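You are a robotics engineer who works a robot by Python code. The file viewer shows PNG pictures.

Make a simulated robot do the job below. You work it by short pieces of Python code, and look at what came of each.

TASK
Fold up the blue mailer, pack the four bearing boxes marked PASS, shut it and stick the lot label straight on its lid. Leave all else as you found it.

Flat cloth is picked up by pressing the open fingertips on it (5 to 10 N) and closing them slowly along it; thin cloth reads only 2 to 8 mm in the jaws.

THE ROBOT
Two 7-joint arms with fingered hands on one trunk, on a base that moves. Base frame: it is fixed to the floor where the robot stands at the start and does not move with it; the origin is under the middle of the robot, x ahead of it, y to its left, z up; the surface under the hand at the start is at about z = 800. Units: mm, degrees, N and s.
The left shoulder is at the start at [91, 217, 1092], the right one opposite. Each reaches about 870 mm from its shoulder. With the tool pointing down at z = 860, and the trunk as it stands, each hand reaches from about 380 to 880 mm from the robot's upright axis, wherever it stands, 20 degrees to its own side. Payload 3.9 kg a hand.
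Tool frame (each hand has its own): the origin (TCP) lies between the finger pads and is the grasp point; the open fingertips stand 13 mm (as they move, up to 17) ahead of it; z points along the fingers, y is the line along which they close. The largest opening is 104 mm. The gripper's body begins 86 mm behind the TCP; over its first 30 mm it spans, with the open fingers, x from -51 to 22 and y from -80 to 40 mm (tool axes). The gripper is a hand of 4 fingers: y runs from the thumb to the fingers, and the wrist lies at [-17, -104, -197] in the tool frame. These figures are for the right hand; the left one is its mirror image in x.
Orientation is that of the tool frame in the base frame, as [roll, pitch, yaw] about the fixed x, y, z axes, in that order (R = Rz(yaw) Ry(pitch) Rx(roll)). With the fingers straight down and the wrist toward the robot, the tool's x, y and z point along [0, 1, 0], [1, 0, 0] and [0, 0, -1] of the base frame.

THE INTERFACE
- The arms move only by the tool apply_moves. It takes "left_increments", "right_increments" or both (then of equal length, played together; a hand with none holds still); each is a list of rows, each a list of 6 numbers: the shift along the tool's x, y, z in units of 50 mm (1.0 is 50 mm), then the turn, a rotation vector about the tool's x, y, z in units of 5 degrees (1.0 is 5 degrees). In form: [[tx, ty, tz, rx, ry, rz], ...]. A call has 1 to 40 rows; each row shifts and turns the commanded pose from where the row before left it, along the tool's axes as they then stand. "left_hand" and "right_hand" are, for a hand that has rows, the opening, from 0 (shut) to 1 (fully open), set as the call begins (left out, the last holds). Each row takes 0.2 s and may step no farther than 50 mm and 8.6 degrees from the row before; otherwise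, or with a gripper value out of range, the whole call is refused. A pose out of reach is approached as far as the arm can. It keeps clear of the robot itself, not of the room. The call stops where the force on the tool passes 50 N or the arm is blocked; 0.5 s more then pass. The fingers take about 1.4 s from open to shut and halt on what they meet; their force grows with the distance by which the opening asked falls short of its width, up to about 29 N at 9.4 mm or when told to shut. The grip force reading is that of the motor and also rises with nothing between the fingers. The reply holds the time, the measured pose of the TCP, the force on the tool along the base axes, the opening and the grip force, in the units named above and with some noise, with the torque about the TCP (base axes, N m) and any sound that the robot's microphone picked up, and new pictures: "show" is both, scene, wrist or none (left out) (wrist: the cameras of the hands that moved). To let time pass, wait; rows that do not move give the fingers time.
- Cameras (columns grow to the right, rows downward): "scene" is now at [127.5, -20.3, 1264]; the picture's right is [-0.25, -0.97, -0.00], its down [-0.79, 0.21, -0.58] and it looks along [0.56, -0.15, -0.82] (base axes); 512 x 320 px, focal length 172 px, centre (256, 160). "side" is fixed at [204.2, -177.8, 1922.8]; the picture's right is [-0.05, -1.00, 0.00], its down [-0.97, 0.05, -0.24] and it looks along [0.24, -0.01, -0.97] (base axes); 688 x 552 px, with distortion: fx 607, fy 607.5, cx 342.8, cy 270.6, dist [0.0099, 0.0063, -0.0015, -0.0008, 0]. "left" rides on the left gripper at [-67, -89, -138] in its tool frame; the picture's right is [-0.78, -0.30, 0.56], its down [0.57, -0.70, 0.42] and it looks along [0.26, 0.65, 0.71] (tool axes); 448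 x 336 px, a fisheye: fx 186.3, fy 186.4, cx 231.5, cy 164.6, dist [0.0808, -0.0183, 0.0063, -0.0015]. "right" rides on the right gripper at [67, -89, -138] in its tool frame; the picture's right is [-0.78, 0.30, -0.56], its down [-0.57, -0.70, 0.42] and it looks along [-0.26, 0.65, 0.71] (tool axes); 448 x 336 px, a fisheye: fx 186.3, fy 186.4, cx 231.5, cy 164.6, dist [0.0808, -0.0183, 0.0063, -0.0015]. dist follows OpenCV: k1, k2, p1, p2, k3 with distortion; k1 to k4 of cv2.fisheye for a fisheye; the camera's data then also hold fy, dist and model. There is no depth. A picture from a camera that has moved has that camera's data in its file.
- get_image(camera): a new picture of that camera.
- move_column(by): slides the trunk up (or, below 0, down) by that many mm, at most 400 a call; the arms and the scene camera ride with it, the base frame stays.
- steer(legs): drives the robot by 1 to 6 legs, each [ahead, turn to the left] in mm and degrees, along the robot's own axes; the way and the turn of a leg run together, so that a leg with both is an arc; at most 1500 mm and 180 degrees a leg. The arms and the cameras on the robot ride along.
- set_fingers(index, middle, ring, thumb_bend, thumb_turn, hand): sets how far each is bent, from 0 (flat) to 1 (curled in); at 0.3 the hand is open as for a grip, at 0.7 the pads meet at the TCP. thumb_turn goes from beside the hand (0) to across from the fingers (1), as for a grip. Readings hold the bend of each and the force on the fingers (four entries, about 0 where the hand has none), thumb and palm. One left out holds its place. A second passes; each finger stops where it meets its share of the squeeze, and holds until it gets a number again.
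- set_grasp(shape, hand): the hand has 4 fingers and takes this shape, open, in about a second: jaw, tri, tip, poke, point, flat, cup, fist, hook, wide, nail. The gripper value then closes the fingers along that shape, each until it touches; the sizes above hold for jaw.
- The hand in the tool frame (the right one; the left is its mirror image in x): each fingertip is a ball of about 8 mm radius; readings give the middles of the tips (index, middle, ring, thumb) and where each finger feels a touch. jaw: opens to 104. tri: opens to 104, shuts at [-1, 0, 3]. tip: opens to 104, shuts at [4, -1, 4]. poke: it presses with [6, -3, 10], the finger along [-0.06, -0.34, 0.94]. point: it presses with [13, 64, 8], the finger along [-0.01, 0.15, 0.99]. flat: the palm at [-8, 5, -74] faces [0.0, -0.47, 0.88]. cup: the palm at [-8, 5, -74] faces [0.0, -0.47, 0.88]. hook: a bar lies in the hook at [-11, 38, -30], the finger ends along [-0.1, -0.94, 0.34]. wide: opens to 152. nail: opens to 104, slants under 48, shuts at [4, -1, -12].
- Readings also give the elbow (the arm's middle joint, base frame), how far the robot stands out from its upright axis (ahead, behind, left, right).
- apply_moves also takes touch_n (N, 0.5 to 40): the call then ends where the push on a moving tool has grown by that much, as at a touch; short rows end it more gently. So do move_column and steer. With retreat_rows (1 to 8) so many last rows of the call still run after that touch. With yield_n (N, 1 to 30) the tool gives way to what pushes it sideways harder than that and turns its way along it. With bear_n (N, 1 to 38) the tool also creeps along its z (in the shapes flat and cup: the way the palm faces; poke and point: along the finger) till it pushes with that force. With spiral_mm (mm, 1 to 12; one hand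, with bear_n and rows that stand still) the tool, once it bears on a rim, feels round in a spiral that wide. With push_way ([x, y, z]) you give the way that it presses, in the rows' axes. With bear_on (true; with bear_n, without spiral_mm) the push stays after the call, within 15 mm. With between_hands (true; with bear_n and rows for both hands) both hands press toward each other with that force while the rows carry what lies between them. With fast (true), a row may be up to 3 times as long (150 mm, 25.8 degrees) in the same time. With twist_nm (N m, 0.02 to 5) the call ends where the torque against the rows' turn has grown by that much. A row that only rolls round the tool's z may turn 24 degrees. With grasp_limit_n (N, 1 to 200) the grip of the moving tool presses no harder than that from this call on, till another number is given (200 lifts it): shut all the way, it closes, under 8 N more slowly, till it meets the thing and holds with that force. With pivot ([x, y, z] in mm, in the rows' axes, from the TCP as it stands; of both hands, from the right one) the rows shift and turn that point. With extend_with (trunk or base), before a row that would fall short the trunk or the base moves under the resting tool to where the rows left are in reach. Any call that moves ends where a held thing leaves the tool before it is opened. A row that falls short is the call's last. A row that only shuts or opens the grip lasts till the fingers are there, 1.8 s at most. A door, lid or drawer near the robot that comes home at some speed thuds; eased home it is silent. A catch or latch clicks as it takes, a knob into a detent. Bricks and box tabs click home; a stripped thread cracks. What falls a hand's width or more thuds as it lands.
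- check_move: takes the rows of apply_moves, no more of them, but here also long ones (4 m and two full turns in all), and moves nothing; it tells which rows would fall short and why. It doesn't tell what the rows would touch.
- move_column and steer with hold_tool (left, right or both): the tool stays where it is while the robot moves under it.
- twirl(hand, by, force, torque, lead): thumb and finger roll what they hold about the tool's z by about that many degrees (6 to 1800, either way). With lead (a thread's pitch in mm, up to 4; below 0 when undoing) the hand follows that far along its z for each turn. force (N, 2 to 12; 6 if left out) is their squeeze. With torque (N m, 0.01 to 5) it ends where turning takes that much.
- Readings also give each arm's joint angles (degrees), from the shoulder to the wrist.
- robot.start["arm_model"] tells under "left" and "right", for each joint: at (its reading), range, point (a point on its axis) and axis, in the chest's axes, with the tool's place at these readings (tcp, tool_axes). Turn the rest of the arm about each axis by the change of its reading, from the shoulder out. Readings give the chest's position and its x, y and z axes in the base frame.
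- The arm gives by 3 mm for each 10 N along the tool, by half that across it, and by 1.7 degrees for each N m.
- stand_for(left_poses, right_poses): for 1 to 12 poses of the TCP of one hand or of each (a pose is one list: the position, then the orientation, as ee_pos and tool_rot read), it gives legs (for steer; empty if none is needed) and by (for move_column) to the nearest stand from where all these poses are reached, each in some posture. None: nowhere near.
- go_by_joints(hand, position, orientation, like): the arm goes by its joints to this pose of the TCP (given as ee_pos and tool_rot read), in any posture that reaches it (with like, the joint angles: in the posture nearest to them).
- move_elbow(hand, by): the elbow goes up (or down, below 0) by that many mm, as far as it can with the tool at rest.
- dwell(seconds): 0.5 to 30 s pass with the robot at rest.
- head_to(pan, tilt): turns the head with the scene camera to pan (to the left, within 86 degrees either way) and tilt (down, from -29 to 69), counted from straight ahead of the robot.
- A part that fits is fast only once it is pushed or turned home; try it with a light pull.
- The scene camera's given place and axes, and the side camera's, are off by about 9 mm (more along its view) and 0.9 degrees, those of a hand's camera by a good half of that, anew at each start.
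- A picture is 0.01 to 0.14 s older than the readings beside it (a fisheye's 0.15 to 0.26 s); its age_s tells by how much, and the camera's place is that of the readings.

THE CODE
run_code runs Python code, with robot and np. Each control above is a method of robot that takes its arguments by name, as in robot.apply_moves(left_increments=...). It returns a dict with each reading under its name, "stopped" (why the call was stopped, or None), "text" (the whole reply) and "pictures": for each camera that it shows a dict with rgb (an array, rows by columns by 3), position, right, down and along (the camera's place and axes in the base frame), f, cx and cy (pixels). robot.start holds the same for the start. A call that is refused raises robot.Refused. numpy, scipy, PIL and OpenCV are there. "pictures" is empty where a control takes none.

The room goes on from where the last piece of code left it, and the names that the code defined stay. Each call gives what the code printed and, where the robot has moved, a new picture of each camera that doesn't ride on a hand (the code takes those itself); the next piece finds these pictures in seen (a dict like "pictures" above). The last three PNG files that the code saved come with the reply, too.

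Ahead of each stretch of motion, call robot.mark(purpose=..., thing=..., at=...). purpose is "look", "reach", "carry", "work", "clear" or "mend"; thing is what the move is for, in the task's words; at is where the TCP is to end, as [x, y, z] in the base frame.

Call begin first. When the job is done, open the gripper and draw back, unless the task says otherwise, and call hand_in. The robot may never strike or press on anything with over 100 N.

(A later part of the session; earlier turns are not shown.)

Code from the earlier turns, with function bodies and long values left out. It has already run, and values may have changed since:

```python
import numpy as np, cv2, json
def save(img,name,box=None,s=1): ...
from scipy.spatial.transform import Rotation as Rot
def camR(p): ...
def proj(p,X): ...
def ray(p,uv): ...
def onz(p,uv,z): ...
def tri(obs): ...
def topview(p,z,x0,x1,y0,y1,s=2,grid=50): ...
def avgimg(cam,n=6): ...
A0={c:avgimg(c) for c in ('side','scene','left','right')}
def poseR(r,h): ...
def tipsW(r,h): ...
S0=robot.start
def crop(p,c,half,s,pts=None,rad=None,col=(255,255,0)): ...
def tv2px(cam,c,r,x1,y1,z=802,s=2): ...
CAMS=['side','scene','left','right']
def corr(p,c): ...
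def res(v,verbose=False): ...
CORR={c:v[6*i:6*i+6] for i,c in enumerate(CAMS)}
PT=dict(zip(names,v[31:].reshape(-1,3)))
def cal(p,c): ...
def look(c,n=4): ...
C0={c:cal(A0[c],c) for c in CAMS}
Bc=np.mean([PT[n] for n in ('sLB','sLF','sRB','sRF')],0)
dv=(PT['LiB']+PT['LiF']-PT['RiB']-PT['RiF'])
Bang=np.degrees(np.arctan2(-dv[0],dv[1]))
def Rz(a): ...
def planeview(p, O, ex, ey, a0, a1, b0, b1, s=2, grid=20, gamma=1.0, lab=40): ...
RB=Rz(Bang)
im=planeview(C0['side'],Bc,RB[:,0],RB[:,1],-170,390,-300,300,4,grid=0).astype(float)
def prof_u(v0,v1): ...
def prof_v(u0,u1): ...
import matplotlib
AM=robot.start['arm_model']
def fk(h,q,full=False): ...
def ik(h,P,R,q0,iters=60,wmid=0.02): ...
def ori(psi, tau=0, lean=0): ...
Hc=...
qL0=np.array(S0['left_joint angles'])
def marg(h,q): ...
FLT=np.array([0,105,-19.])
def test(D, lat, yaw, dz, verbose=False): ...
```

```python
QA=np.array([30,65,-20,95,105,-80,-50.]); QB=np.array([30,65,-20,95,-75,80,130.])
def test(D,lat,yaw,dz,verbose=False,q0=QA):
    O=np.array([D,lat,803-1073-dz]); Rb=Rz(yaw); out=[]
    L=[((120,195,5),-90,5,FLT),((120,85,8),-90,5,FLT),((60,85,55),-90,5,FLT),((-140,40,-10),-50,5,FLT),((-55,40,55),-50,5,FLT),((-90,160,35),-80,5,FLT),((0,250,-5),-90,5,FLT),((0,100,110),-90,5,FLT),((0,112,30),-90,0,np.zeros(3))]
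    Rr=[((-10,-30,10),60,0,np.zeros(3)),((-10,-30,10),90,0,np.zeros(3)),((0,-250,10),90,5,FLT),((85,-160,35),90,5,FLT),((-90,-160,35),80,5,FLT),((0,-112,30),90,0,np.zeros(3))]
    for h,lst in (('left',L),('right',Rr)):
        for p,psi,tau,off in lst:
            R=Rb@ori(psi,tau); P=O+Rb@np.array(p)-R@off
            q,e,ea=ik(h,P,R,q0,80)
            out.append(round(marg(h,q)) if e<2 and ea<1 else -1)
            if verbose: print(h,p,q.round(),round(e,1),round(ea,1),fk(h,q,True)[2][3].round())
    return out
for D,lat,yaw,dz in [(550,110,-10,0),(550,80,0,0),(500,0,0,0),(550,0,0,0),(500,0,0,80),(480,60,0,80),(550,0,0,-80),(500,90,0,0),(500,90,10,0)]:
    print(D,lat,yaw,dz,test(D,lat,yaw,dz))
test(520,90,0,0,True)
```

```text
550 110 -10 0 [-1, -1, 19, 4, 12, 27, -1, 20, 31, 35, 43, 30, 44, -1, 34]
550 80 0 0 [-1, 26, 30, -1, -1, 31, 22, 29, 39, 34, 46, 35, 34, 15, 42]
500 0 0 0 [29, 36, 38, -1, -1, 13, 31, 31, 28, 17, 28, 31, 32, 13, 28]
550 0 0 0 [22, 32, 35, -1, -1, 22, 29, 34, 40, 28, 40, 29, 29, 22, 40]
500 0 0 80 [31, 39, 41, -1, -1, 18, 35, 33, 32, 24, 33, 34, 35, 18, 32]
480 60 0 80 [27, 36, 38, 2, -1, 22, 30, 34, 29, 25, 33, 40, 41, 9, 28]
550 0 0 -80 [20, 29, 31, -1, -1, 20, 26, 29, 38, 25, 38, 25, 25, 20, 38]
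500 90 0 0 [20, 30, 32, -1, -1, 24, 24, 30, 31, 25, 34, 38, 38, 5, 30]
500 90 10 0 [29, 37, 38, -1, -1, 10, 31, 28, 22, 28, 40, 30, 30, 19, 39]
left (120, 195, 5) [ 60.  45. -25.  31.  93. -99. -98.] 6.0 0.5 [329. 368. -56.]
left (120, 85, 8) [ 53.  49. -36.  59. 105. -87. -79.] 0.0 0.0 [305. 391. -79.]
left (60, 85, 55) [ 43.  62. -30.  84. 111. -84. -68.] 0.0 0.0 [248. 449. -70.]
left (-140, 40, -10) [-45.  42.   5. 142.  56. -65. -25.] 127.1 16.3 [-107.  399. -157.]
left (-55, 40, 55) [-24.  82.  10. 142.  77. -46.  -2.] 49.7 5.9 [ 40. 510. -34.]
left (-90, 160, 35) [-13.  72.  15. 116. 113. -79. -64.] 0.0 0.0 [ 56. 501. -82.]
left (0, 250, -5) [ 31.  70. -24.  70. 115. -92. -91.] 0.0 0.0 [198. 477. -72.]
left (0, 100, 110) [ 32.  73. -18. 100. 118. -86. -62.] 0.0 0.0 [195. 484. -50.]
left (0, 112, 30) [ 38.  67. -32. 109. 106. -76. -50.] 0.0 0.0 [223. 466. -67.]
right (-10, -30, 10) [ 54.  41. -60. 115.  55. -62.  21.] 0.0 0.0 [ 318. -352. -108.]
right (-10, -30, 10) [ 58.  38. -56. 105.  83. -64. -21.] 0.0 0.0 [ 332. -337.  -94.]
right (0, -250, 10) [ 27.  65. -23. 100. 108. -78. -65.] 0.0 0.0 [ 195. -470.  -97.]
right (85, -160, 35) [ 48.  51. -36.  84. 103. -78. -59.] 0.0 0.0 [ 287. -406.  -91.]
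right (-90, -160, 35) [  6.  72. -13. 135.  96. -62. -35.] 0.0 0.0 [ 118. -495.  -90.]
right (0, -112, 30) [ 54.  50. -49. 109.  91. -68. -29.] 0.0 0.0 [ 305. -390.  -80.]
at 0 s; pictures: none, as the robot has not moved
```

```python
print('leg foot',onz(C0['scene'],[206,246],0),'other',onz(C0['scene'],[359,241],0),onz(C0['scene'],[350,250],0))
print('robot base front', onz(C0['side'],[285,410],250),onz(C0['side'],[203,455],250),onz(C0['side'],[360,455],250))
# table edges
def B0(u,v,w=0): return Bc+RB@np.array([u,v,w])
def pv2uv(c,r,a1=390,b1=300,s=2.2): return a1-r/s,b1-c/s
e=[B0(*pv2uv(*q)) for q in [(83,1028),(258,1044),(1065,1110),(1318,1131),(108,698),(165,20)]]
print(np.round(e,1))
print('front dir',np.degrees(np.arctan2(*(e[0]-e[3])[[0,1]])),'left dir',np.degrees(np.arctan2(*(e[5]-e[0])[[1,0]])))
KT=e[0].copy(); RT=Rz(-14.7)
from scipy.spatial.transform import Slerp
LAST=dict(robot.start)
def upd(r):
    for k,v in r.items():
        if k not in('pictures',): LAST[k]=v
    return r
def pose(h,r=None):
    r=r or LAST; return np.array(r[h+'_ee_pos'],float),poseR(r,h)
def rpy(R): return Rot.from_matrix(R).as_euler('xyz',degrees=True).tolist()
def torows(P0,R0,poses):
    rows=[];P,R=P0,R0
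    for p,r in poses:
        rows.append(list(R.T@(p-P)/50)+list(np.degrees(Rot.from_matrix(R.T@r).as_rotvec())/5)); P,R=p,r
    return [[float(x) for x in row] for row in rows]
def dense(P0,R0,wps,off=np.zeros(3),blend=0):
    # straight pieces for the point 'off' (tool frame); corners rounded by 'blend' mm
    pts=[P0+R0@off]+[np.asarray(w[0],float) for w in wps]; Rs=[R0]+[w[1] for w in wps]
    X=[];Q=[]
    for i in range(len(pts)-1):
        ang=np.degrees(np.linalg.norm(Rot.from_matrix(Rs[i].T@Rs[i+1]).as_rotvec()))
        n=max(1,int(max(np.linalg.norm(pts[i+1]-pts[i]),ang*3)))
        sl=Slerp([0,1],Rot.from_matrix([Rs[i],Rs[i+1]])); t=np.arange(n)/n
        X+=list(pts[i]+np.outer(t,pts[i+1]-pts[i])); Q+=list(sl(t).as_matrix())
    X.append(pts[-1]);Q.append(Rs[-1]); X=np.array(X);Q=np.array(Q)
    if blend:
        N=len(X); X2=X.copy();Q2=Q.copy()
        for i in range(N):
            k=int(min(blend,i,N-1-i))
            if k>0:
                X2[i]=X[i-k:i+k+1].mean(0); u,s,vt=np.linalg.svd(Q[i-k:i+k+1].mean(0)); Q2[i]=u@vt
        X,Q=X2,Q2
    return X-Q@off,Q
def plan(h,wps,step=30,astep=7,off=np.zeros(3),blend=0,n=None,start=None,ease=True):
    P0,R0=start or pose(h)
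    X,Q=dense(P0,R0,wps,np.asarray(off,float),blend)
    d=np.linalg.norm(np.diff(X,axis=0),axis=1)/step
    a=np.degrees(np.linalg.norm((Rot.from_matrix(Q[:-1]).inv()*Rot.from_matrix(Q[1:])).as_rotvec(),axis=1))/astep
    s=np.r_[0,np.cumsum(np.maximum(np.maximum(d,a),1e-6))]
    m=int(np.ceil(s[-1]-1e-6)); 
    if n is None: n=m+(2 if ease and m>=3 else 0)
    n=max(n,1); w=np.ones(n)
    if ease and n>=5 and n>=m+2: w[0]=w[-1]=0.35; w[1]=w[-2]=0.75
    t=np.minimum(np.cumsum(w)/w.sum()*s[-1],s[-1])
    sl=Slerp(s,Rot.from_matrix(Q)); Qs=sl(t).as_matrix()
    Xs=np.c_[[np.interp(t,s,X[:,k]) for k in range(3)]].T
    return torows(P0,R0,list(zip(Xs,Qs)))
def brief(r,hs=('left','right')):
    out=['t=%.1f stopped=%s'%(r['time'],r['stopped'])]
    for h in hs:
        out.append('%s pos %s rot %s F %s T %s gap %s grip %s ff %s q %s'%(h,r[h+'_ee_pos'],r[h+'_tool_rot'],r[h+'_wrist_force'],r[h+'_torque'],r[h+'_finger_gap'],r[h+'_grip_force'],r[h+'_finger forces'],np.round(r[h+'_joint angles']).astype(int).tolist()))
    known=set(robot.start.keys())
    for k,v in r.items():
        if k not in known: out.append('%s: %s'%(k,v))
    for line in r['text'].split('\n'):
        if line.split(':')[0] not in r: out.append('| '+line)
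    print('\n'.join(out))
def mv(h,rows,hand=None,quiet=False,**kw):
    a={h+'_increments':rows}
    if hand is not None: a[h+'_hand']=hand
    r=upd(robot.apply_moves(**a,**kw))
    if not quiet: brief(r,(h,))
    return r
# final stand test
print(test(515,45,0,0))
```

```text
leg foot [[407.31244859 238.37081974   0.        ]] other [[ 161.87093597 -755.28625849    0.        ]] [[ 130.61241312 -665.64641919    0.        ]]
robot base front [[235.85252942 -20.63621224 250.        ]] [[130.81449084 199.34175775 250.        ]] [[ 109.6006109  -215.99562824  250.        ]]
[[ 362.6  303.5  805. ]
 [ 341.5  226.4  805. ]
 [ 247.9 -129.5  805. ]
 [ 218.4 -241.1  805. ]
 [ 508.3  266.1  805. ]
 [ 807.2  186.7  805. ]]
front dir 14.82564058958789 left dir -14.708884679054483
[23, 32, 34, -1, -1, 21, 27, 33, 32, 24, 34, 34, 34, 11, 32]
at 0 s; pictures: none, as the robot has not moved
```

```python
robot.mark(purpose='reach',thing='blue mailer',at=[400,-10,815])
r=upd(robot.steer(legs=[[-80,10]]))
brief(r); print(r['robot x, y, heading'],r['chest position'],r['chest axes'])
```

```text
t=1.7 stopped=None
left pos [501.3, 126.9, 1043.2] rot [-179.9, -0.1, 100.0] F [0.0, 0.1, -0.4] T [0.01, 0.01, 0.01] gap 103.5 grip 0.1 ff [0.0, 0.0, 0.0, 0.0, 0.1, 0.0] q [91, 52, -58, 89, -110, 88, -125]
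right pos [404.7, -384.7, 1097.0] rot [-179.9, -0.1, 100.0] F [1.0, -1.0, 0.8] T [-0.04, 0.03, 0.02] gap 103.5 grip 0.2 ff [0.0, 0.0, 0.1, 0.0, 0.0, 0.0] q [3, 73, 48, 123, 84, -107, 21]
[-78.3, -6.1, 10.0] [-79.9, -7.8, 1071.1] [[0.9849, 0.1729, -0.0009], [-0.1729, 0.9849, 0.0004], [0.0009, -0.0003, 1.0]]
at 2 s; pictures: scene, side
```

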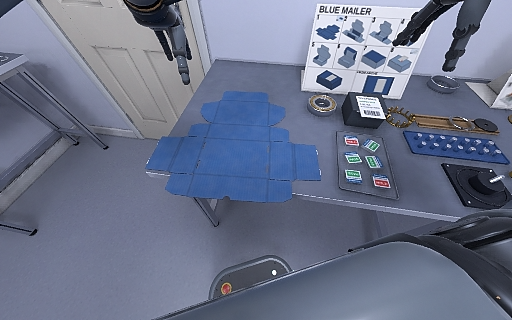

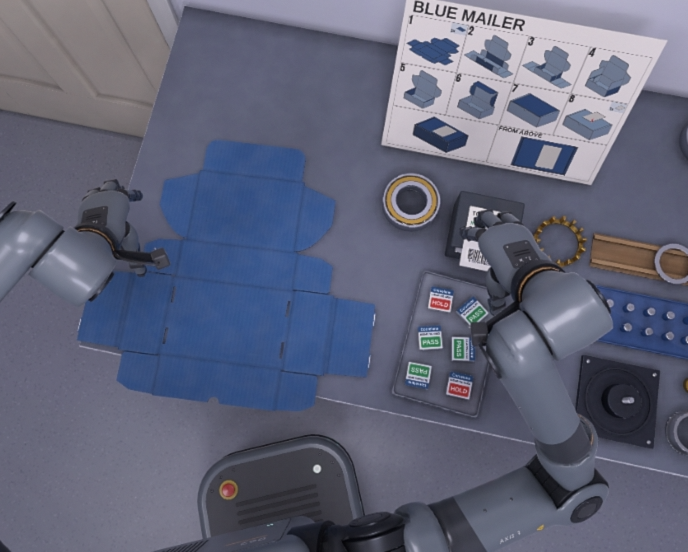

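```python
def Hh(axis,pt,ang):
    R=Rot.from_rotvec(np.radians(ang)*np.array(axis,float)).as_matrix(); T=np.eye(4); T[:3,:3]=R; T[:3,3]=np.array(pt)-R@np.array(pt,float); return T
def panels(a):
    g=lambda k:a.get(k,0.0); Pn={}
    I=np.eye(4)
    Pn['base']=(I,[(-74,-116),(74,-116),(74,116),(-74,116)])
    F=Hh((0,1,0),(-74,0,0),g('F')); Bk=Hh((0,-1,0),(74,0,0),g('B'))
    Pn['F']=(F,[(-74,-112),(-148.5,-112),(-148.5,-10),(-138,0),(-148.5,10),(-148.5,112),(-74,112)])
    Pn['B']=(Bk,[(74,-112),(148.5,-112),(148.5,112),(74,112)])
    Ld=Bk@Hh((0,-1,0),(148.5,0,0),g('lid')); Pn['lid']=(Ld,[(148.5,-104.5),(293,-104.5),(293,104.5),(148.5,104.5)])
    Pn['tuck']=(Ld@Hh((0,-1,0),(293,0,0),g('tuck')),[(293,-100.5),(345,-100.5),(357,-94),(362,-83),(362,83),(357,94),(345,100.5),(293,100.5)])
    for s,n in ((1,'L'),(-1,'R')):
        ax=(s,0,0)
        Pn['eF'+n]=(F@Hh(ax,(0,s*112,0),g('eF'+n)),[(-77,s*112),(-77,s*182),(-131,s*182),(-143,s*160),(-146,s*112)])
        Pn['eB'+n]=(Bk@Hh(ax,(0,s*112,0),g('eB'+n)),[(77,s*112),(77,s*182),(131,s*182),(143,s*160),(146,s*112)])
        Pn['d'+n]=(Ld@Hh(ax,(0,s*104.5,0),g('d'+n)),[(150,s*104.5),(153,s*117),(163,s*132),(192,s*159),(209,s*170.5),(263,s*170.5),(286,s*104.5)])
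        O_=Hh(ax,(0,s*116,0),g('o'+n)); S_=O_@Hh(ax,(0,s*190.5,0),g('s'+n)); I_=S_@Hh(ax,(0,s*198,0),g('i'+n))
        Pn['o'+n]=(O_,[(-75,s*116),(75,s*116),(75,s*190.5),(-75,s*190.5)])
        Pn['s'+n]=(S_,[(-70.5,s*190.5),(70.5,s*190.5),(70.5,s*198),(-70.5,s*198)])
        Pn['i'+n]=(I_,[(-70.5,s*198),(70.5,s*198),(68,s*270),(50,s*270),(50,s*273.5),(28,s*273.5),(28,s*270),(-28,s*270),(-28,s*273.5),(-50,s*273.5),(-50,s*270),(-68,s*270)])
        for k in (1,-1): Pn['slot%s%d'%(n,k)]=(I,[(k*23.5,s*107),(k*54.5,s*107),(k*54.5,s*111.7),(k*23.5,s*111.7)])
    return {k:(np.c_[np.array(p,float),np.zeros(len(p)),np.ones(len(p))]@T.T)[:,:3] for k,(T,p) in Pn.items()}
BOX=dict(O=Bc.copy(),yaw=Bang,a={})
def W(u,v=None,w=None,box=None):
    b=box or BOX; p=np.array([u,v,w],float) if v is not None else np.asarray(u,float)
    return b['O']+p@Rz(b['yaw']).T
def toB(X,box=None):
    b=box or BOX; return (np.asarray(X,float)-b['O'])@Rz(b['yaw'])
def oriB(psi,tau=0,lean=0): return ori(psi+BOX['yaw'],tau,lean)
def overlay(p,box=None,s=3,rect=None,only=None,draw=True,pts=None,gamma=0.75,margin=25,maxw=1300):
    pn=panels((box or BOX)['a']); polys={}
    for k,q in pn.items():
        if only and k not in only: continue
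        q=W(q,box=box); q=np.vstack([q,q[:1]]); d=np.vstack([np.linspace(q[i],q[i+1],6) for i in range(len(q)-1)])
        polys[k]=proj(p,d)
    Hh_,Ww=p['rgb'].shape[:2]
    if rect is None:
        al=np.vstack(list(polys.values())); x0,y0=np.maximum(al.min(0)-margin,0); x1,y1=np.minimum(al.max(0)+margin,[Ww,Hh_]); rect=[int(x0),int(y0),int(x1),int(y1)]
        s=min(maxw/(rect[2]-rect[0]),1100/(rect[3]-rect[1]),8)
    M=np.array([[s,0,-rect[0]*s],[0,s,-rect[1]*s]],float)
    im=cv2.warpAffine(p['rgb'],M,(int((rect[2]-rect[0])*s),int((rect[3]-rect[1])*s)),flags=cv2.INTER_CUBIC)
    im=np.ascontiguousarray(np.clip(255*(im/255.)**gamma,0,255).astype(np.uint8))
    if draw:
        for k,uv in polys.items():
            cv2.polylines(im,[np.round((uv-rect[:2])*s*16).astype(np.int32)],False,(255,255,0),1,cv2.LINE_AA,4)
    if pts is not None:
        for X in pts:
            q=(proj(p,X)[0]-rect[:2])*s; rr=p['f']*8/np.linalg.norm(X-p['position'])*s
            cv2.circle(im,(int(q[0]),int(q[1])),int(rr),(255,60,60),1,cv2.LINE_AA)
    cv2.putText(im,'%d,%d x%.3f'%(rect[0],rect[1],s),(3,14),0,0.5,(255,0,0),1)
    return im
C1={c:look(c) for c in CAMS}
tp=np.vstack([tipsW(LAST,'left'),tipsW(LAST,'right')])
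save(overlay(C1['scene'],pts=tp),'a.png'); save(overlay(C1['side'],pts=tp),'b.png'); save(overlay(C1['left'],pts=tp),'c.png')
```

```text
at 2 s; pictures: a.png, b.png, c.png
```

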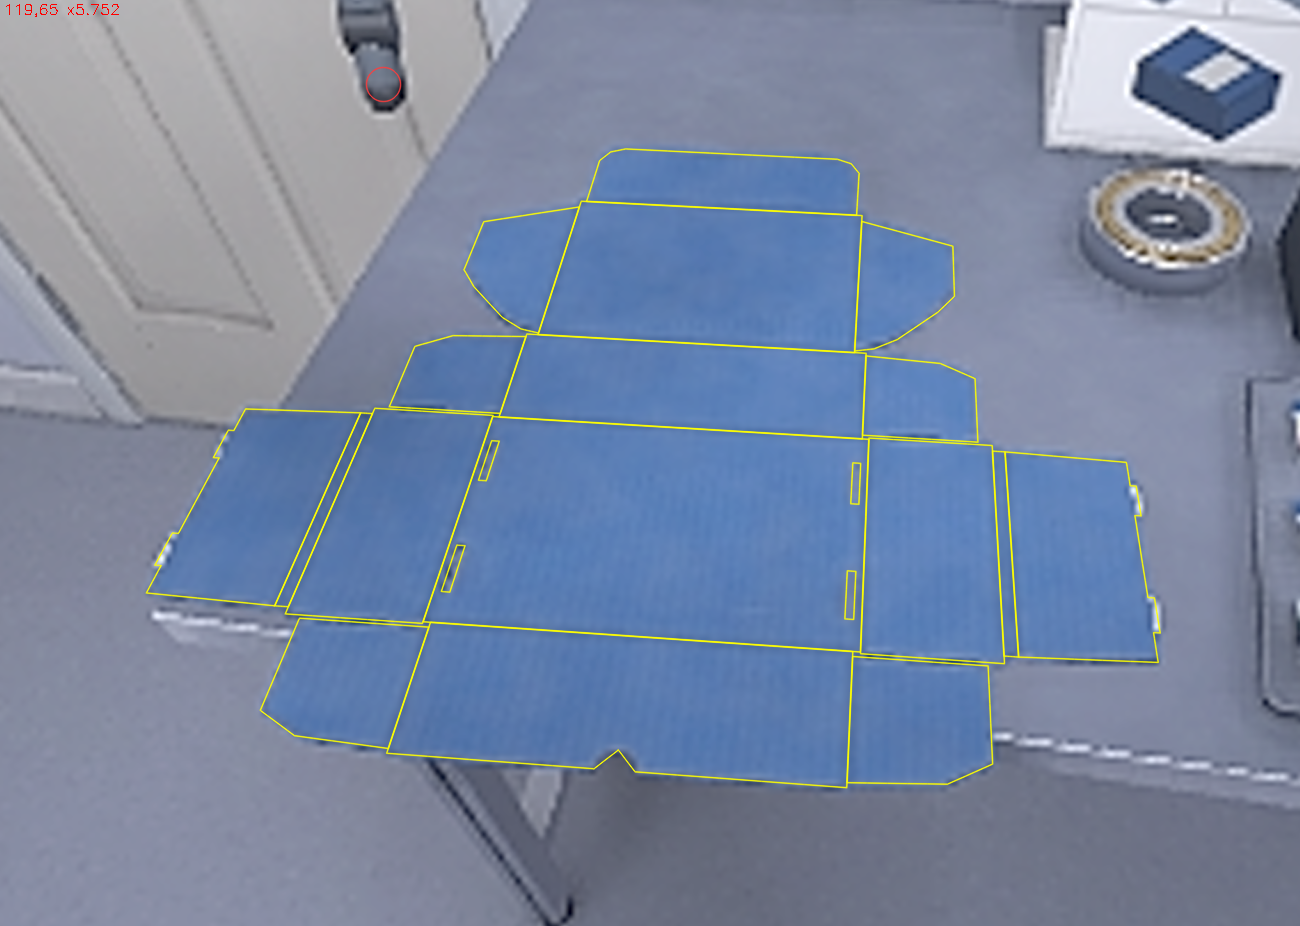

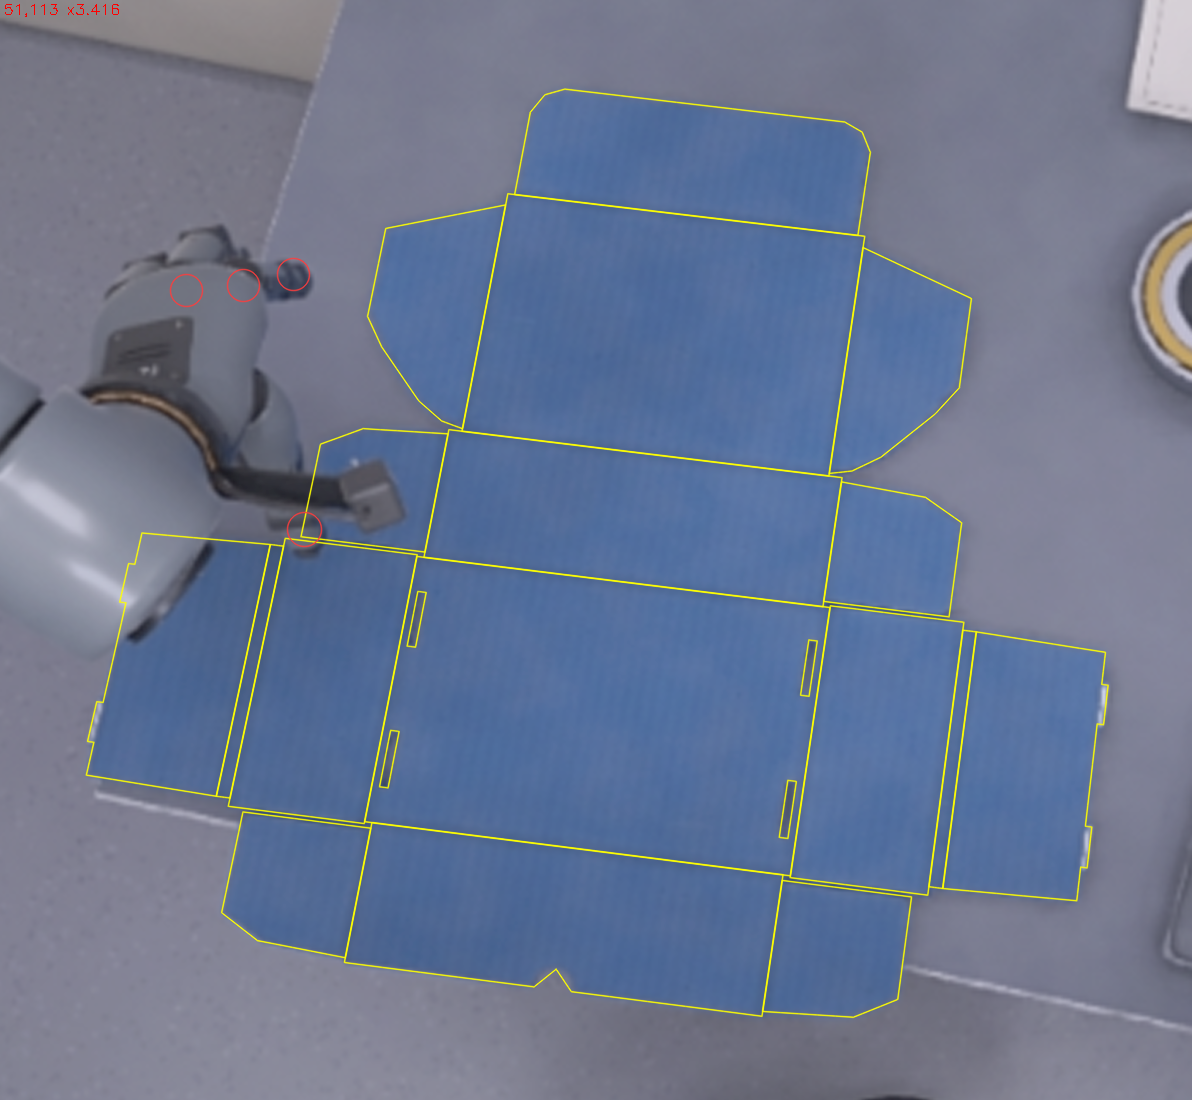

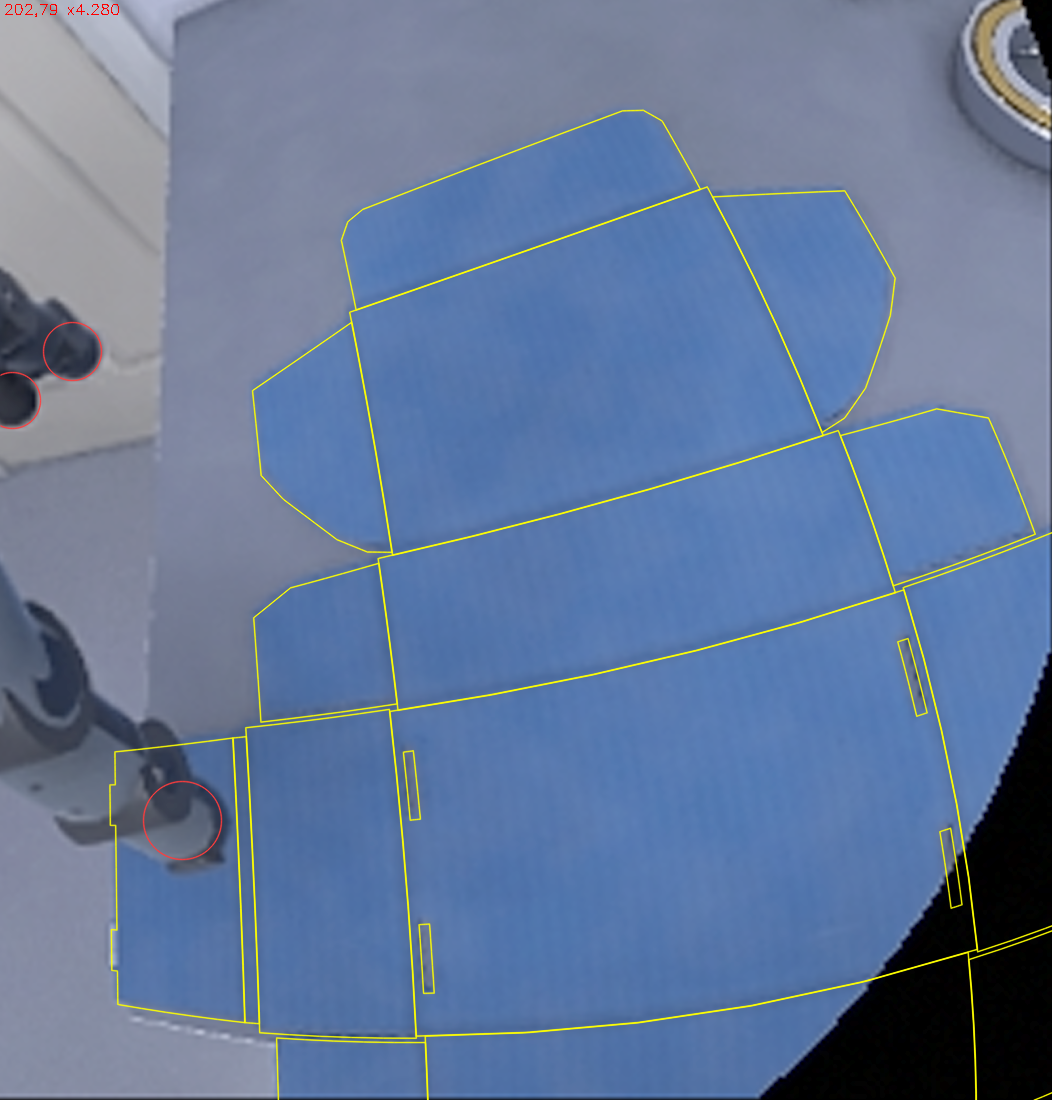

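```python
B1=dict(O=np.array([434,146,805.]),yaw=10.3,a={})
def chest(): return np.array(LAST['chest position']),np.array(LAST['chest axes']).T
def ikW(h,P,R,q0=None):
    c,A=chest(); return ik(h,A.T@(P-c),A.T@R,np.array(LAST[h+'_joint angles']) if q0 is None else q0,80)
def fkW(h,q):
    c,A=chest(); p,r,pts,_=fk(h,q,True); return c+A@p,A@r,c+pts@A.T
print(fkW('left',LAST['left_joint angles'])[0],LAST['left_ee_pos'])
IDX=np.array([-12,105,-19.])
for p,psi,tau in [((124,240,130),-90,15),((124,200,-20),-90,30),((124,104,-12),-90,30),((85,85,55),-90,10),((55,85,55),-90,5),((-124-47,104,-12),-80,30),((-85-47,85,55),-80,10),((-55-47,85,55),-80,5)]:
    R=ori(psi+B1['yaw'],tau); P=W(p,box=B1)-R@IDX
    q,e,ea=ikW('left',P,R,QA); print(p,P.round(),q.round(),round(e,1),round(ea,1),fkW('left',q)[2][[3,5]].round())
R=ori(-90+B1['yaw'],15); P=W((60,220,150),box=B1)-R@IDX
qpre,e,ea=ikW('left',P,R,QA); PpreL,RpreL=P,R; print(P,qpre,e)
q0=np.array(LAST['left_joint angles'])
for t in np.linspace(0,1,9):
    p,r,pts=fkW('left',q0+(qpre-q0)*t); print(p.round(),r[:,2].round(2),pts[3].round())
for b in (BOX,B1):
    R=ori(90+b['yaw'],3,-20); P=W((7,-45,14),box=b); q,e,ea=ikW('right',P,R); print(P.round(),q.round(),e,ea,fkW('right',q)[2][[3,5]].round())
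```

```text
[ 500.61006179  126.79485848 1040.83558059] [501.3, 126.9, 1043.2]
(124, 240, 130) [508. 501. 889.] [  69.   48.  -14.   26.   92. -112.  -93.] 38.0 2.1 [[ 186.  417. 1066.]
 [ 464.  635. 1068.]]
(124, 200, -20) [517. 447. 716.] [  52.   37.    1.   26.   91. -106. -103.] 69.9 2.1 [[172. 400. 972.]
 [440. 606. 869.]]
(124, 104, -12) [535. 353. 724.] [ 55.  30.  -2.  26.  91. -99. -99.] 32.4 1.0 [[195. 366. 967.]
 [488. 529. 857.]]
(85, 85, 55) [496. 345. 823.] [ 51.  52. -31.  68. 109. -86. -72.] 0.0 0.0 [[138. 442. 991.]
 [488. 483. 998.]]
(55, 85, 55) [466. 343. 832.] [ 47.  59. -33.  82. 109. -83. -66.] 0.0 0.0 [[ 109.  465. 1000.]
 [ 461.  465. 1019.]]
(-171, 104, -12) [230. 298. 724.] [-23.  45.  11. 119. 112. -77. -77.] 0.0 0.0 [[-163.  412.  880.]
 [ 180.  481.  842.]]
(-132, 85, 55) [265. 304. 823.] [-14.  69.  12. 132. 109. -70. -51.] 0.0 0.0 [[-114.  490.  973.]
 [ 234.  438.  998.]]
(-102, 85, 55) [294. 312. 832.] [ -3.  74.   4. 128. 108. -70. -47.] 0.0 0.0 [[ -77.  503.  995.]
 [ 268.  431. 1019.]]
[448.24799023 470.27794896 909.47140956] [  57.29043393   62.47735724  -28.96623799   52.60450383  120.50340733
 -102.6206167   -81.82634807] 0.009337581568790347
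[ 501.  127. 1041.] [-0. -0. -1.] [ 198.  393. 1153.]
[ 494.   30. 1112.] [-0.1  -0.66 -0.74] [ 193.  404. 1138.]
[ 522.   31. 1263.] [-0.05 -1.   -0.06] [ 186.  415. 1123.]
[ 591.  167. 1385.] [ 0.21 -0.74  0.64] [ 178.  425. 1108.]
[ 660.  380. 1380.] [ 0.54 -0.06  0.84] [ 169.  435. 1094.]
[ 680.  556. 1239.] [0.71 0.57 0.41] [ 159.  445. 1081.]
[ 635.  610. 1050.] [ 0.63  0.7  -0.34] [ 147.  453. 1069.]
[548. 553. 925.] [ 0.36  0.31 -0.88] [ 135.  461. 1058.]
[448. 470. 909.] [ 0.05 -0.25 -0.97] [ 122.  469. 1048.]
[392. -14. 819.] [ 16.  54. -34. 141.  42. -66.  -9.] 0.016794147174135344 0.0023346602483766132 [[ 161. -413.  903.]
 [ 321. -117. 1004.]]
[449. 103. 819.] [ 46.  45. -51. 117.  64. -57. -26.] 0.0021942367949216953 0.0002784309232313949 [[ 272. -334.  949.]
 [ 419.  -19. 1004.]]
at 2 s; pictures: none, as the robot has not moved
```

```python
def boxT(th,a0,b0): 
    O=KT+RT@np.array([a0,b0,0]); O[2]=805; return dict(O=O,yaw=th-14.7,a={})
PL=[((124,195,-25),-90,25),((124,104,-12),-90,28),((85,90,55),-90,10),((55,90,55),-90,5),((-124-47,100,-12),-90,28),((-85-47,95,55),-90,10),((-55-47,95,55),-90,5),((-23,175,-12),-90,28),((-23,120,110),-90,5),((-23,60,70),-90,0)]
for th,a0,b0 in [(25,110,-135),(33,105,-135),(40,105,-140),(33,90,-135),(30,90,-130)]:
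  for dz in (0,-60,60):
    b=boxT(th,a0,b0); out=[]
    for p,psi,tau in PL:
        R=ori(psi+b['yaw'],tau); P=W(p,box=b)-R@IDX-[0,0,dz]
        q,e,ea=ikW('left',P,R,QA); out.append('%d/%d'%(marg('left',q),q[3]) if e<2 else '-%d'%e)
    R=ori(90+b['yaw'],3,-20); P=W((7,-45,14),box=b)-[0,0,dz]; q,e,ea=ikW('right',P,R)
    print(th,a0,b0,dz,b['O'].round(),out,'R',round(marg('right',q)))
```

```text
25 110 -135 0 [435. 145. 805.] ['-59', '-28', '28/67', '31/81', '30/113', '21/122', '24/119', '21/70', '29/100', '36/107'] R 27
25 110 -135 -60 [435. 145. 805.] ['-44', '-12', '25/69', '28/82', '24/119', '19/124', '24/119', '21/77', '26/99', '32/107'] R 25
25 110 -135 60 [435. 145. 805.] ['-80', '-49', '30/62', '33/77', '35/105', '24/119', '27/116', '21/58', '33/99', '38/105'] R 32
33 105 -135 0 [430. 146. 805.] ['-14', '25/42', '34/83', '36/94', '19/124', '10/133', '14/129', '29/87', '31/112', '26/117'] R 31
33 105 -135 -60 [430. 146. 805.] ['16/34', '26/55', '31/85', '33/95', '12/131', '9/134', '13/130', '28/94', '30/111', '27/116'] R 29
33 105 -135 60 [430. 146. 805.] ['-37', '-12', '36/79', '39/91', '27/116', '13/130', '16/127', '29/78', '32/111', '28/115'] R 35
40 105 -140 0 [429. 141. 805.] ['26/56', '33/66', '40/96', '38/105', '10/133', '-6', '5/138', '35/101', '21/122', '18/125'] R 34
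40 105 -140 -60 [429. 141. 805.] ['26/65', '33/74', '37/97', '37/106', '3/140', '-16', '4/139', '34/107', '22/121', '19/124'] R 32
40 105 -140 60 [429. 141. 805.] ['25/38', '33/53', '42/92', '41/102', '18/125', '4/139', '8/135', '36/93', '22/121', '20/123'] R 38
33 90 -135 0 [415. 150. 805.] ['-5', '26/49', '34/87', '36/97', '18/125', '8/135', '12/131', '28/89', '29/114', '24/119'] R 28
33 90 -135 -60 [415. 150. 805.] ['17/42', '26/60', '31/88', '33/98', '11/132', '7/136', '12/131', '27/96', '30/113', '24/119'] R 26
33 90 -135 60 [415. 150. 805.] ['-30', '16/18', '37/83', '39/94', '26/117', '12/131', '15/128', '29/81', '30/113', '26/117'] R 32
30 90 -130 0 [417. 155. 805.] ['-27', '21/32', '31/81', '34/92', '22/121', '13/130', '16/127', '25/82', '32/109', '28/115'] R 27
30 90 -130 -60 [417. 155. 805.] ['-10', '22/49', '29/82', '31/93', '16/127', '12/131', '16/127', '24/89', '28/108', '28/115'] R 25
30 90 -130 60 [417. 155. 805.] ['-49', '-20', '34/76', '37/89', '30/113', '16/127', '19/124', '25/73', '35/108', '30/113'] R 32
at 2 s; pictures: none, as the robot has not moved
```

```python
B1=boxT(35,100,-137); print(B1)
R=ori(-90+B1['yaw'],15); P=W((110,225,130),box=B1)-R@IDX
qpre,e,ea=ikW('left',P,R,QA); print(P,qpre,e)
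robot.mark(purpose='reach',thing='blue mailer',at=P.tolist())
try:
    r=upd(robot.go_by_joints(hand='left',position=P.tolist(),orientation=rpy(R),like=qpre.tolist()))
    brief(r)
    r=upd(robot.set_fingers(index=0,middle=0,ring=0,hand='left'))
    print(r['left_fingertips'],r['left_bend'],r['left_shape'])
except robot.Refused as ex: print('refused',ex)
```

```text
{'O': array([424.51840328, 145.56722993, 805.        ]), 'yaw': 20.3, 'a': {}}
[427.3994281  489.42903299 889.47140956] [ 42.20985717  66.07272249 -16.17876577  64.88087606 117.69585557
 -95.1995387  -74.09105697] 0.005797256694857857
t=7.2 stopped=None
left pos [426.5, 490.2, 888.0] rot [165.1, 0.0, 20.6] F [-0.5, 0.3, -0.7] T [-0.01, -0.02, -0.02] gap 103.6 grip 0.0 ff [0.0, 0.0, 0.0, 0.1, 0.1, 0.1] q [41, 64, -13, 66, 115, -96, -73]
right pos [403.8, -383.8, 1097.0] rot [-180.0, -0.1, 100.0] F [-0.7, 0.5, -1.8] T [0.02, -0.01, 0.0] gap 103.5 grip 0.0 ff [0.0, 0.1, 0.1, 0.1, 0.0, 0.0] q [3, 73, 48, 123, 84, -107, 21]
[[-13.7, 77.4, -7.1], [11.2, 99.3, -13.6], [39.1, 96.8, -24.5], [0.4, -60.3, 0.9]] [0.17, 0.05, 0.0, 0.32, 0.98] fingers
at 8 s; pictures: scene, side
```

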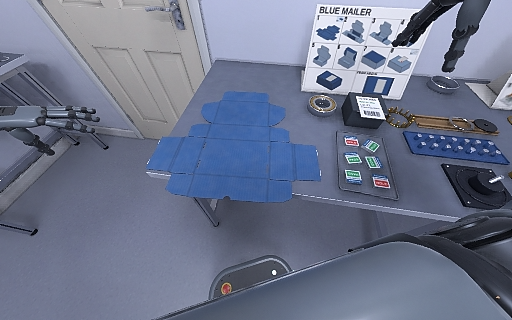

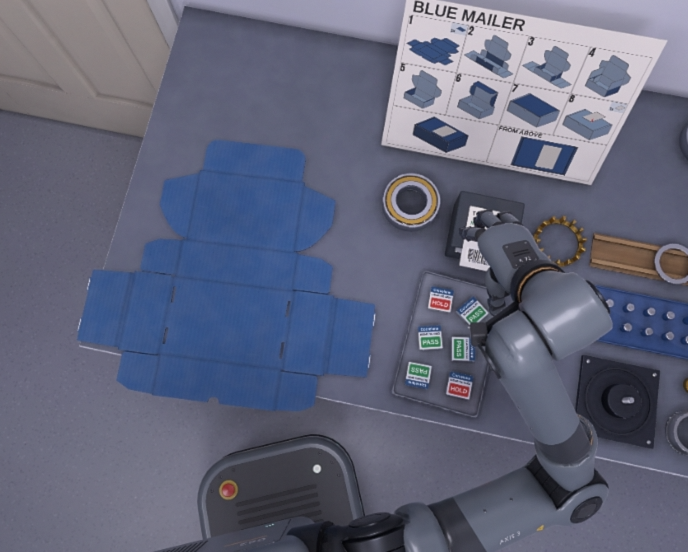

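```python
Rh=oriB(90,2,-20)
Ph=W(7,-45,40)
rows=plan('right',[(Ph+[0,-30,70],Rh),(Ph,Rh)],step=40,blend=40)
ck=robot.check_move(right_increments=rows); print(ck['text'][:300])
robot.mark(purpose='reach',thing='blue mailer',at=W(7,-45,14).tolist())
r=mv('right',rows,hand=0.55)
print(r['right_fingertips'],r['right_bend']); print(toB(tipsW(r,'right')).round(1))
print(r['left_fingertips'],r['left_bend'],r['left_finger forces'])
p=look('scene'); save(overlay(p,rect=(0,80,90,170),s=10,draw=False,pts=tipsW(r,'left')),'a.png')
p=look('right'); save(overlay(p,rect=(0,0,448,336),s=2.8,pts=tipsW(r,'right')),'b.png')
```

```text
every row is in reach
right fingertips at the last pose, as now bent (base frame): [[392.0, 45.0, 839.0], [414.0, 42.0, 846.0], [435.0, 37.0, 858.0], [382.0, -75.0, 841.0]]
t=11.1 stopped=None
right pos [396.9, -150.7, 971.6] rot [176.3, 13.4, 147.8] F [-0.3, -0.3, -0.4] T [0.0, -0.06, 0.04] gap 56.8 grip 0.1 ff [0.0, 0.0, 0.1, 0.1, 0.1, 0.0] q [-64, 102, 75, 144, 92, -44, 5]
right hand out of reach, approached as far as the arm can: row 9 (row 9: joint 1, 4 at its end (1 is at the shoulder); short by 12.0 mm and 2.0 degrees)
right joints allow a turn about the tool's z of: [0.0, -160.0]
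[[9.2, 36.3, 4.2], [-11.0, 35.9, 3.1], [-32.5, 36.1, -0.5], [0.2, -37.3, 3.7]] [0.48, 0.48, 0.48, 0.48, 1.0]
[[  41.7 -141.9  162.7]
 [  59.5 -149.6  168.4]
 [  78.1 -157.2  176.9]
 [  23.1 -213.6  160.6]]
[[-16.0, 94.5, -24.6], [11.2, 105.0, -18.5], [39.1, 96.8, -24.5], [-0.4, -60.5, 0.7]] [0.0, 0.0, 0.0, 0.32, 0.98] [0.1, 0.1, 0.0, 0.1, 0.0, 0.0]
at 11 s; pictures: scene, side, a.png, b.png
```

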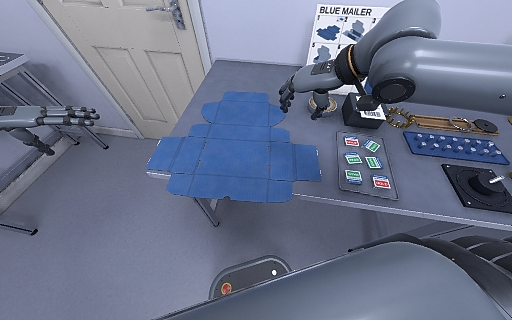

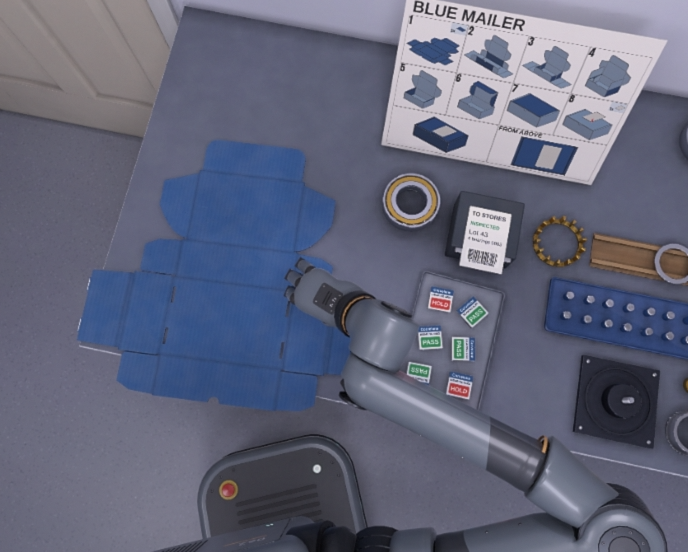

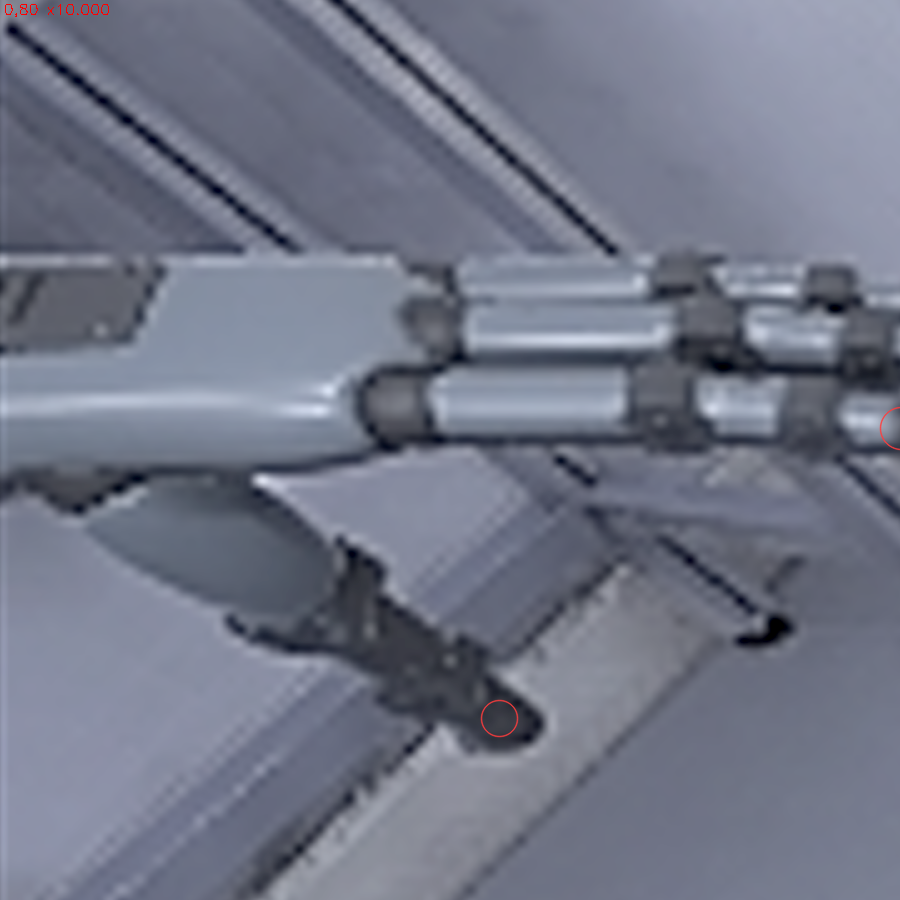

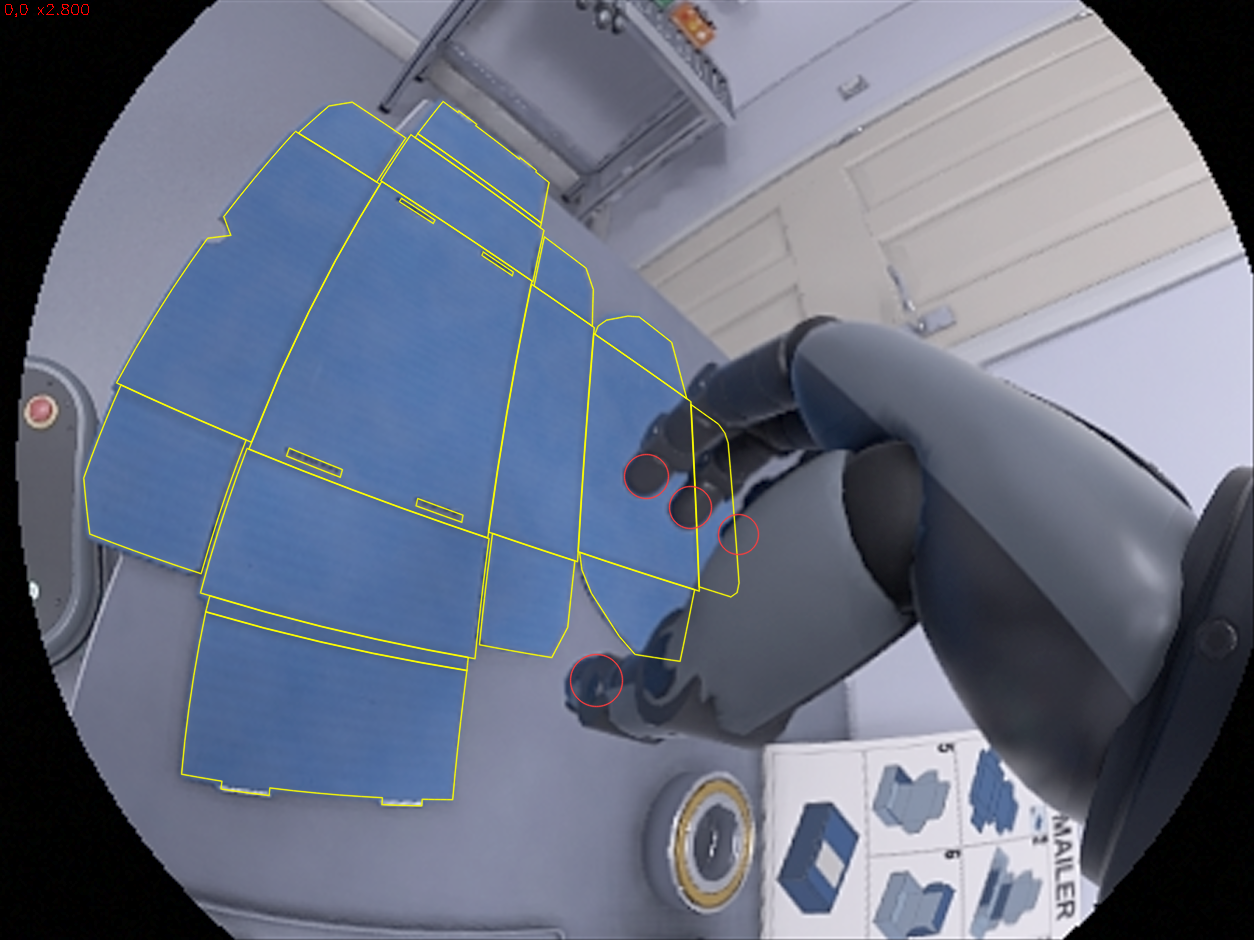

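```python
print(LAST['chest position'],LAST['right_elbow'])
for lean in (-20,-10,0):
  for w in (70,14):
    R=oriB(90,0,lean); P=W(7,-40,w); q,e,ea=ikW('right',P,R,QA); print(lean,w,q.round(),round(e,1),fkW('right',q)[2][[3,5]].round().tolist())
R=ori(90+B1['yaw'],0,-20); P=W((7,-40,14),box=B1); q,e,ea=ikW('right',P,R,QA); print(q.round(),e)
R=oriB(90,0,-8); P=W(7,-42,70); qh,e,ea=ikW('right',P,R,QA)
q0=np.array(LAST['right_joint angles'])
for t in np.linspace(0,1,7):
    p,r,pts=fkW('right',q0+(qh-q0)*t); print(p.round(),r[:,2].round(2),pts[3].round())
```

```text
[-81.1, -7.5, 1073.0] [63.1, -488.6, 1165.2]
-20 70 [ 31.  62. -36. 142.  53. -68.  -1.] 7.1 [[208.0, -420.0, 966.0], [329.0, -104.0, 1064.0]]
-20 14 [ 24.  59. -41. 140.  43. -64.  -4.] 0.0 [[187.0, -417.0, 935.0], [324.0, -103.0, 1009.0]]
-10 70 [ 36.  65. -36. 138.  69. -66.  -1.] 0.0 [[219.0, -423.0, 991.0], [357.0, -109.0, 1072.0]]
-10 14 [ 29.  62. -40. 136.  60. -63.  -4.] 0.0 [[203.0, -420.0, 960.0], [357.0, -109.0, 1016.0]]
0 70 [ 40.  66. -37. 133.  83. -65.  -3.] 0.0 [[228.0, -421.0, 1007.0], [391.0, -115.0, 1072.0]]
0 14 [ 34.  63. -40. 131.  75. -62.  -6.] 0.0 [[216.0, -418.0, 976.0], [391.0, -115.0, 1016.0]]
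[ 50.  44. -52. 113.  73. -60. -39.] 0.0014454061645000024
[ 397. -152.  972.] [ 0.23 -0.07 -0.97] [  63. -488. 1165.]
[ 411. -190.  963.] [ 0.23 -0.08 -0.97] [  50. -499. 1133.]
[ 420. -202.  946.] [ 0.21 -0.05 -0.98] [  53. -504. 1093.]
[ 426. -183.  925.] [ 0.18 -0.   -0.98] [  75. -501. 1051.]
[ 426. -137.  904.] [ 0.15  0.04 -0.99] [ 113. -487. 1016.]
[416. -75. 888.] [ 0.12  0.04 -0.99] [ 164. -461.  996.]
[392. -11. 875.] [ 0.14 -0.02 -0.99] [ 219. -425.  997.]
at 11 s; pictures: none, as the robot has not moved
```

```python
robot.mark(purpose='reach',thing='blue mailer',at=W(7,-42,12).tolist())
r=upd(robot.go_by_joints(hand='right',position=P.tolist(),orientation=rpy(R),like=qh.tolist())); brief(r,('right',))
Rh=R
if np.linalg.norm(pose('right')[0]-P)<5:
    r=mv('right',plan('right',[(W(7,-42,26),Rh)],step=22),quiet=True)
    r=mv('right',plan('right',[(W(7,-42,-2),Rh)],step=3,ease=False),touch_n=4)
    print(toB(tipsW(r,'right')).round(1),r['right_fingertips'])
```

```text
t=14.8 stopped=None
right pos [391.6, -10.5, 875.1] rot [-179.9, 7.9, 169.9] F [-0.6, -0.1, 0.5] T [0.02, -0.01, 0.0] gap 56.8 grip 0.0 ff [0.0, 0.0, 0.1, 0.1, 0.0, 0.0] q [36, 66, -35, 138, 72, -66, -1]
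t=18.1 stopped=stopped in row 7 (right hand): the force on the tool changed by as much as was asked; the commanded pose now lies on the row's line, as far along as the tool got
right pos [394.0, -10.9, 816.8] rot [179.6, 8.0, 169.9] F [0.2, 0.0, 0.9] T [0.03, 0.02, -0.01] gap 56.9 grip 0.2 ff [1.1, 0.0, 0.0, 0.1, 0.0, 0.0] q [31, 64, -41, 136, 64, -60, -4]
right_touch: [[14.9, 38.3, 12.6], None, None, None]
right joints allow a turn about the tool's z of: [120.0, -200.0]
stopped in row 7 (right hand): the force on the tool changed by as much as was asked; the commanded pose now lies on the row's line, as far along as the tool got
[[ -0.3  -4.9   6.3]
 [ 19.9  -5.9  10.5]
 [ 40.7  -5.7  17.1]
 [  8.9 -79.    7.8]] [[9.6, 36.8, 4.5], [-11.0, 35.9, 3.1], [-32.5, 36.1, -0.5], [0.2, -37.3, 3.7]]
at 18 s; pictures: scene, side
```

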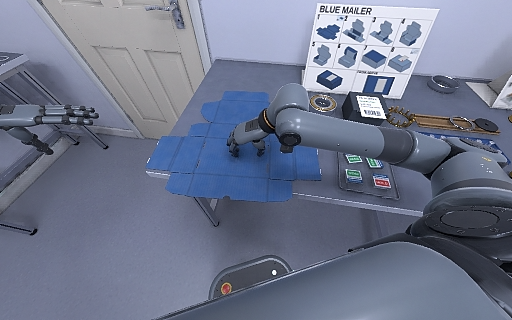

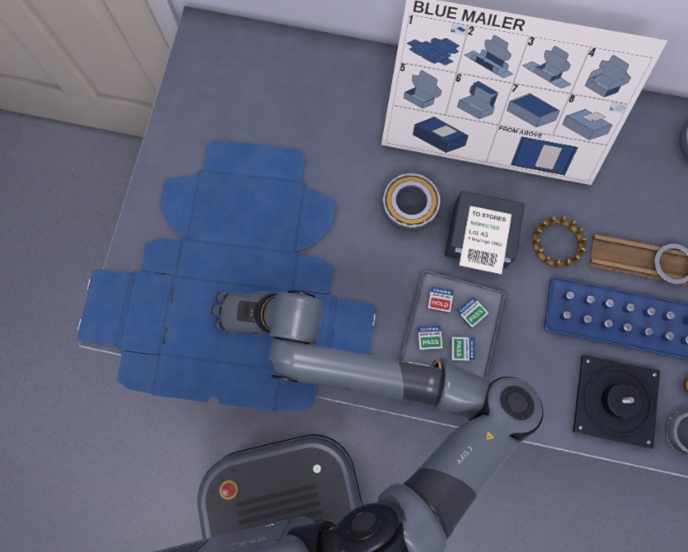

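```python
def lerpbox(b0,b1,t): return dict(O=b0['O']+(b1['O']-b0['O'])*t,yaw=b0['yaw']+(b1['yaw']-b0['yaw'])*t,a={})
B0d=dict(O=Bc.copy(),yaw=Bang,a={})
offH=np.array([5,0,4.])
P0h,R0h=pose('right'); pH=toB(P0h+R0h@offH); print(pH)
def dragwp(t): 
    b=lerpbox(B0d,B1,t); return (W(pH,box=b),ori(90+b['yaw'],0,-8-12*t))
rows=[[0]*6]*3+plan('right',[dragwp(t) for t in (0.15,0.3)],step=10,off=offH,ease=False)
robot.mark(purpose='carry',thing='blue mailer',at=W(7,-42,11,box=B1).tolist())
r=mv('right',rows,bear_n=12,bear_on=True)
print(toB(tipsW(r,'right'),lerpbox(B0d,B1,0.3)).round(1),r['right_bend'])
save(overlay(look('side'),lerpbox(B0d,B1,0.3)),'a.png')
```

```text
[  4.19494805 -41.73191759   7.14266086]
t=20.0 stopped=None
right pos [410.6, 21.2, 818.4] rot [179.5, 11.9, 179.1] F [-0.4, -5.1, 12.0] T [0.34, 0.15, 0.07] gap 56.3 grip 0.1 ff [11.9, 0.0, 0.0, 0.0, 0.1, 0.1] q [37, 58, -45, 130, 66, -61, -14]
right_still pressing with: 12
right_touch: [[14.1, 36.9, 11.9], None, None, None]
right joints allow a turn about the tool's z of: [130.0, -190.0]
[[  0.6  -8.8   7.5]
 [ 20.3  -8.6  12.9]
 [ 40.6  -8.4  20.9]
 [  9.7 -81.8   9.4]] [0.49, 0.48, 0.48, 0.48, 1.0]
at 20 s; pictures: scene, side, a.png
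```

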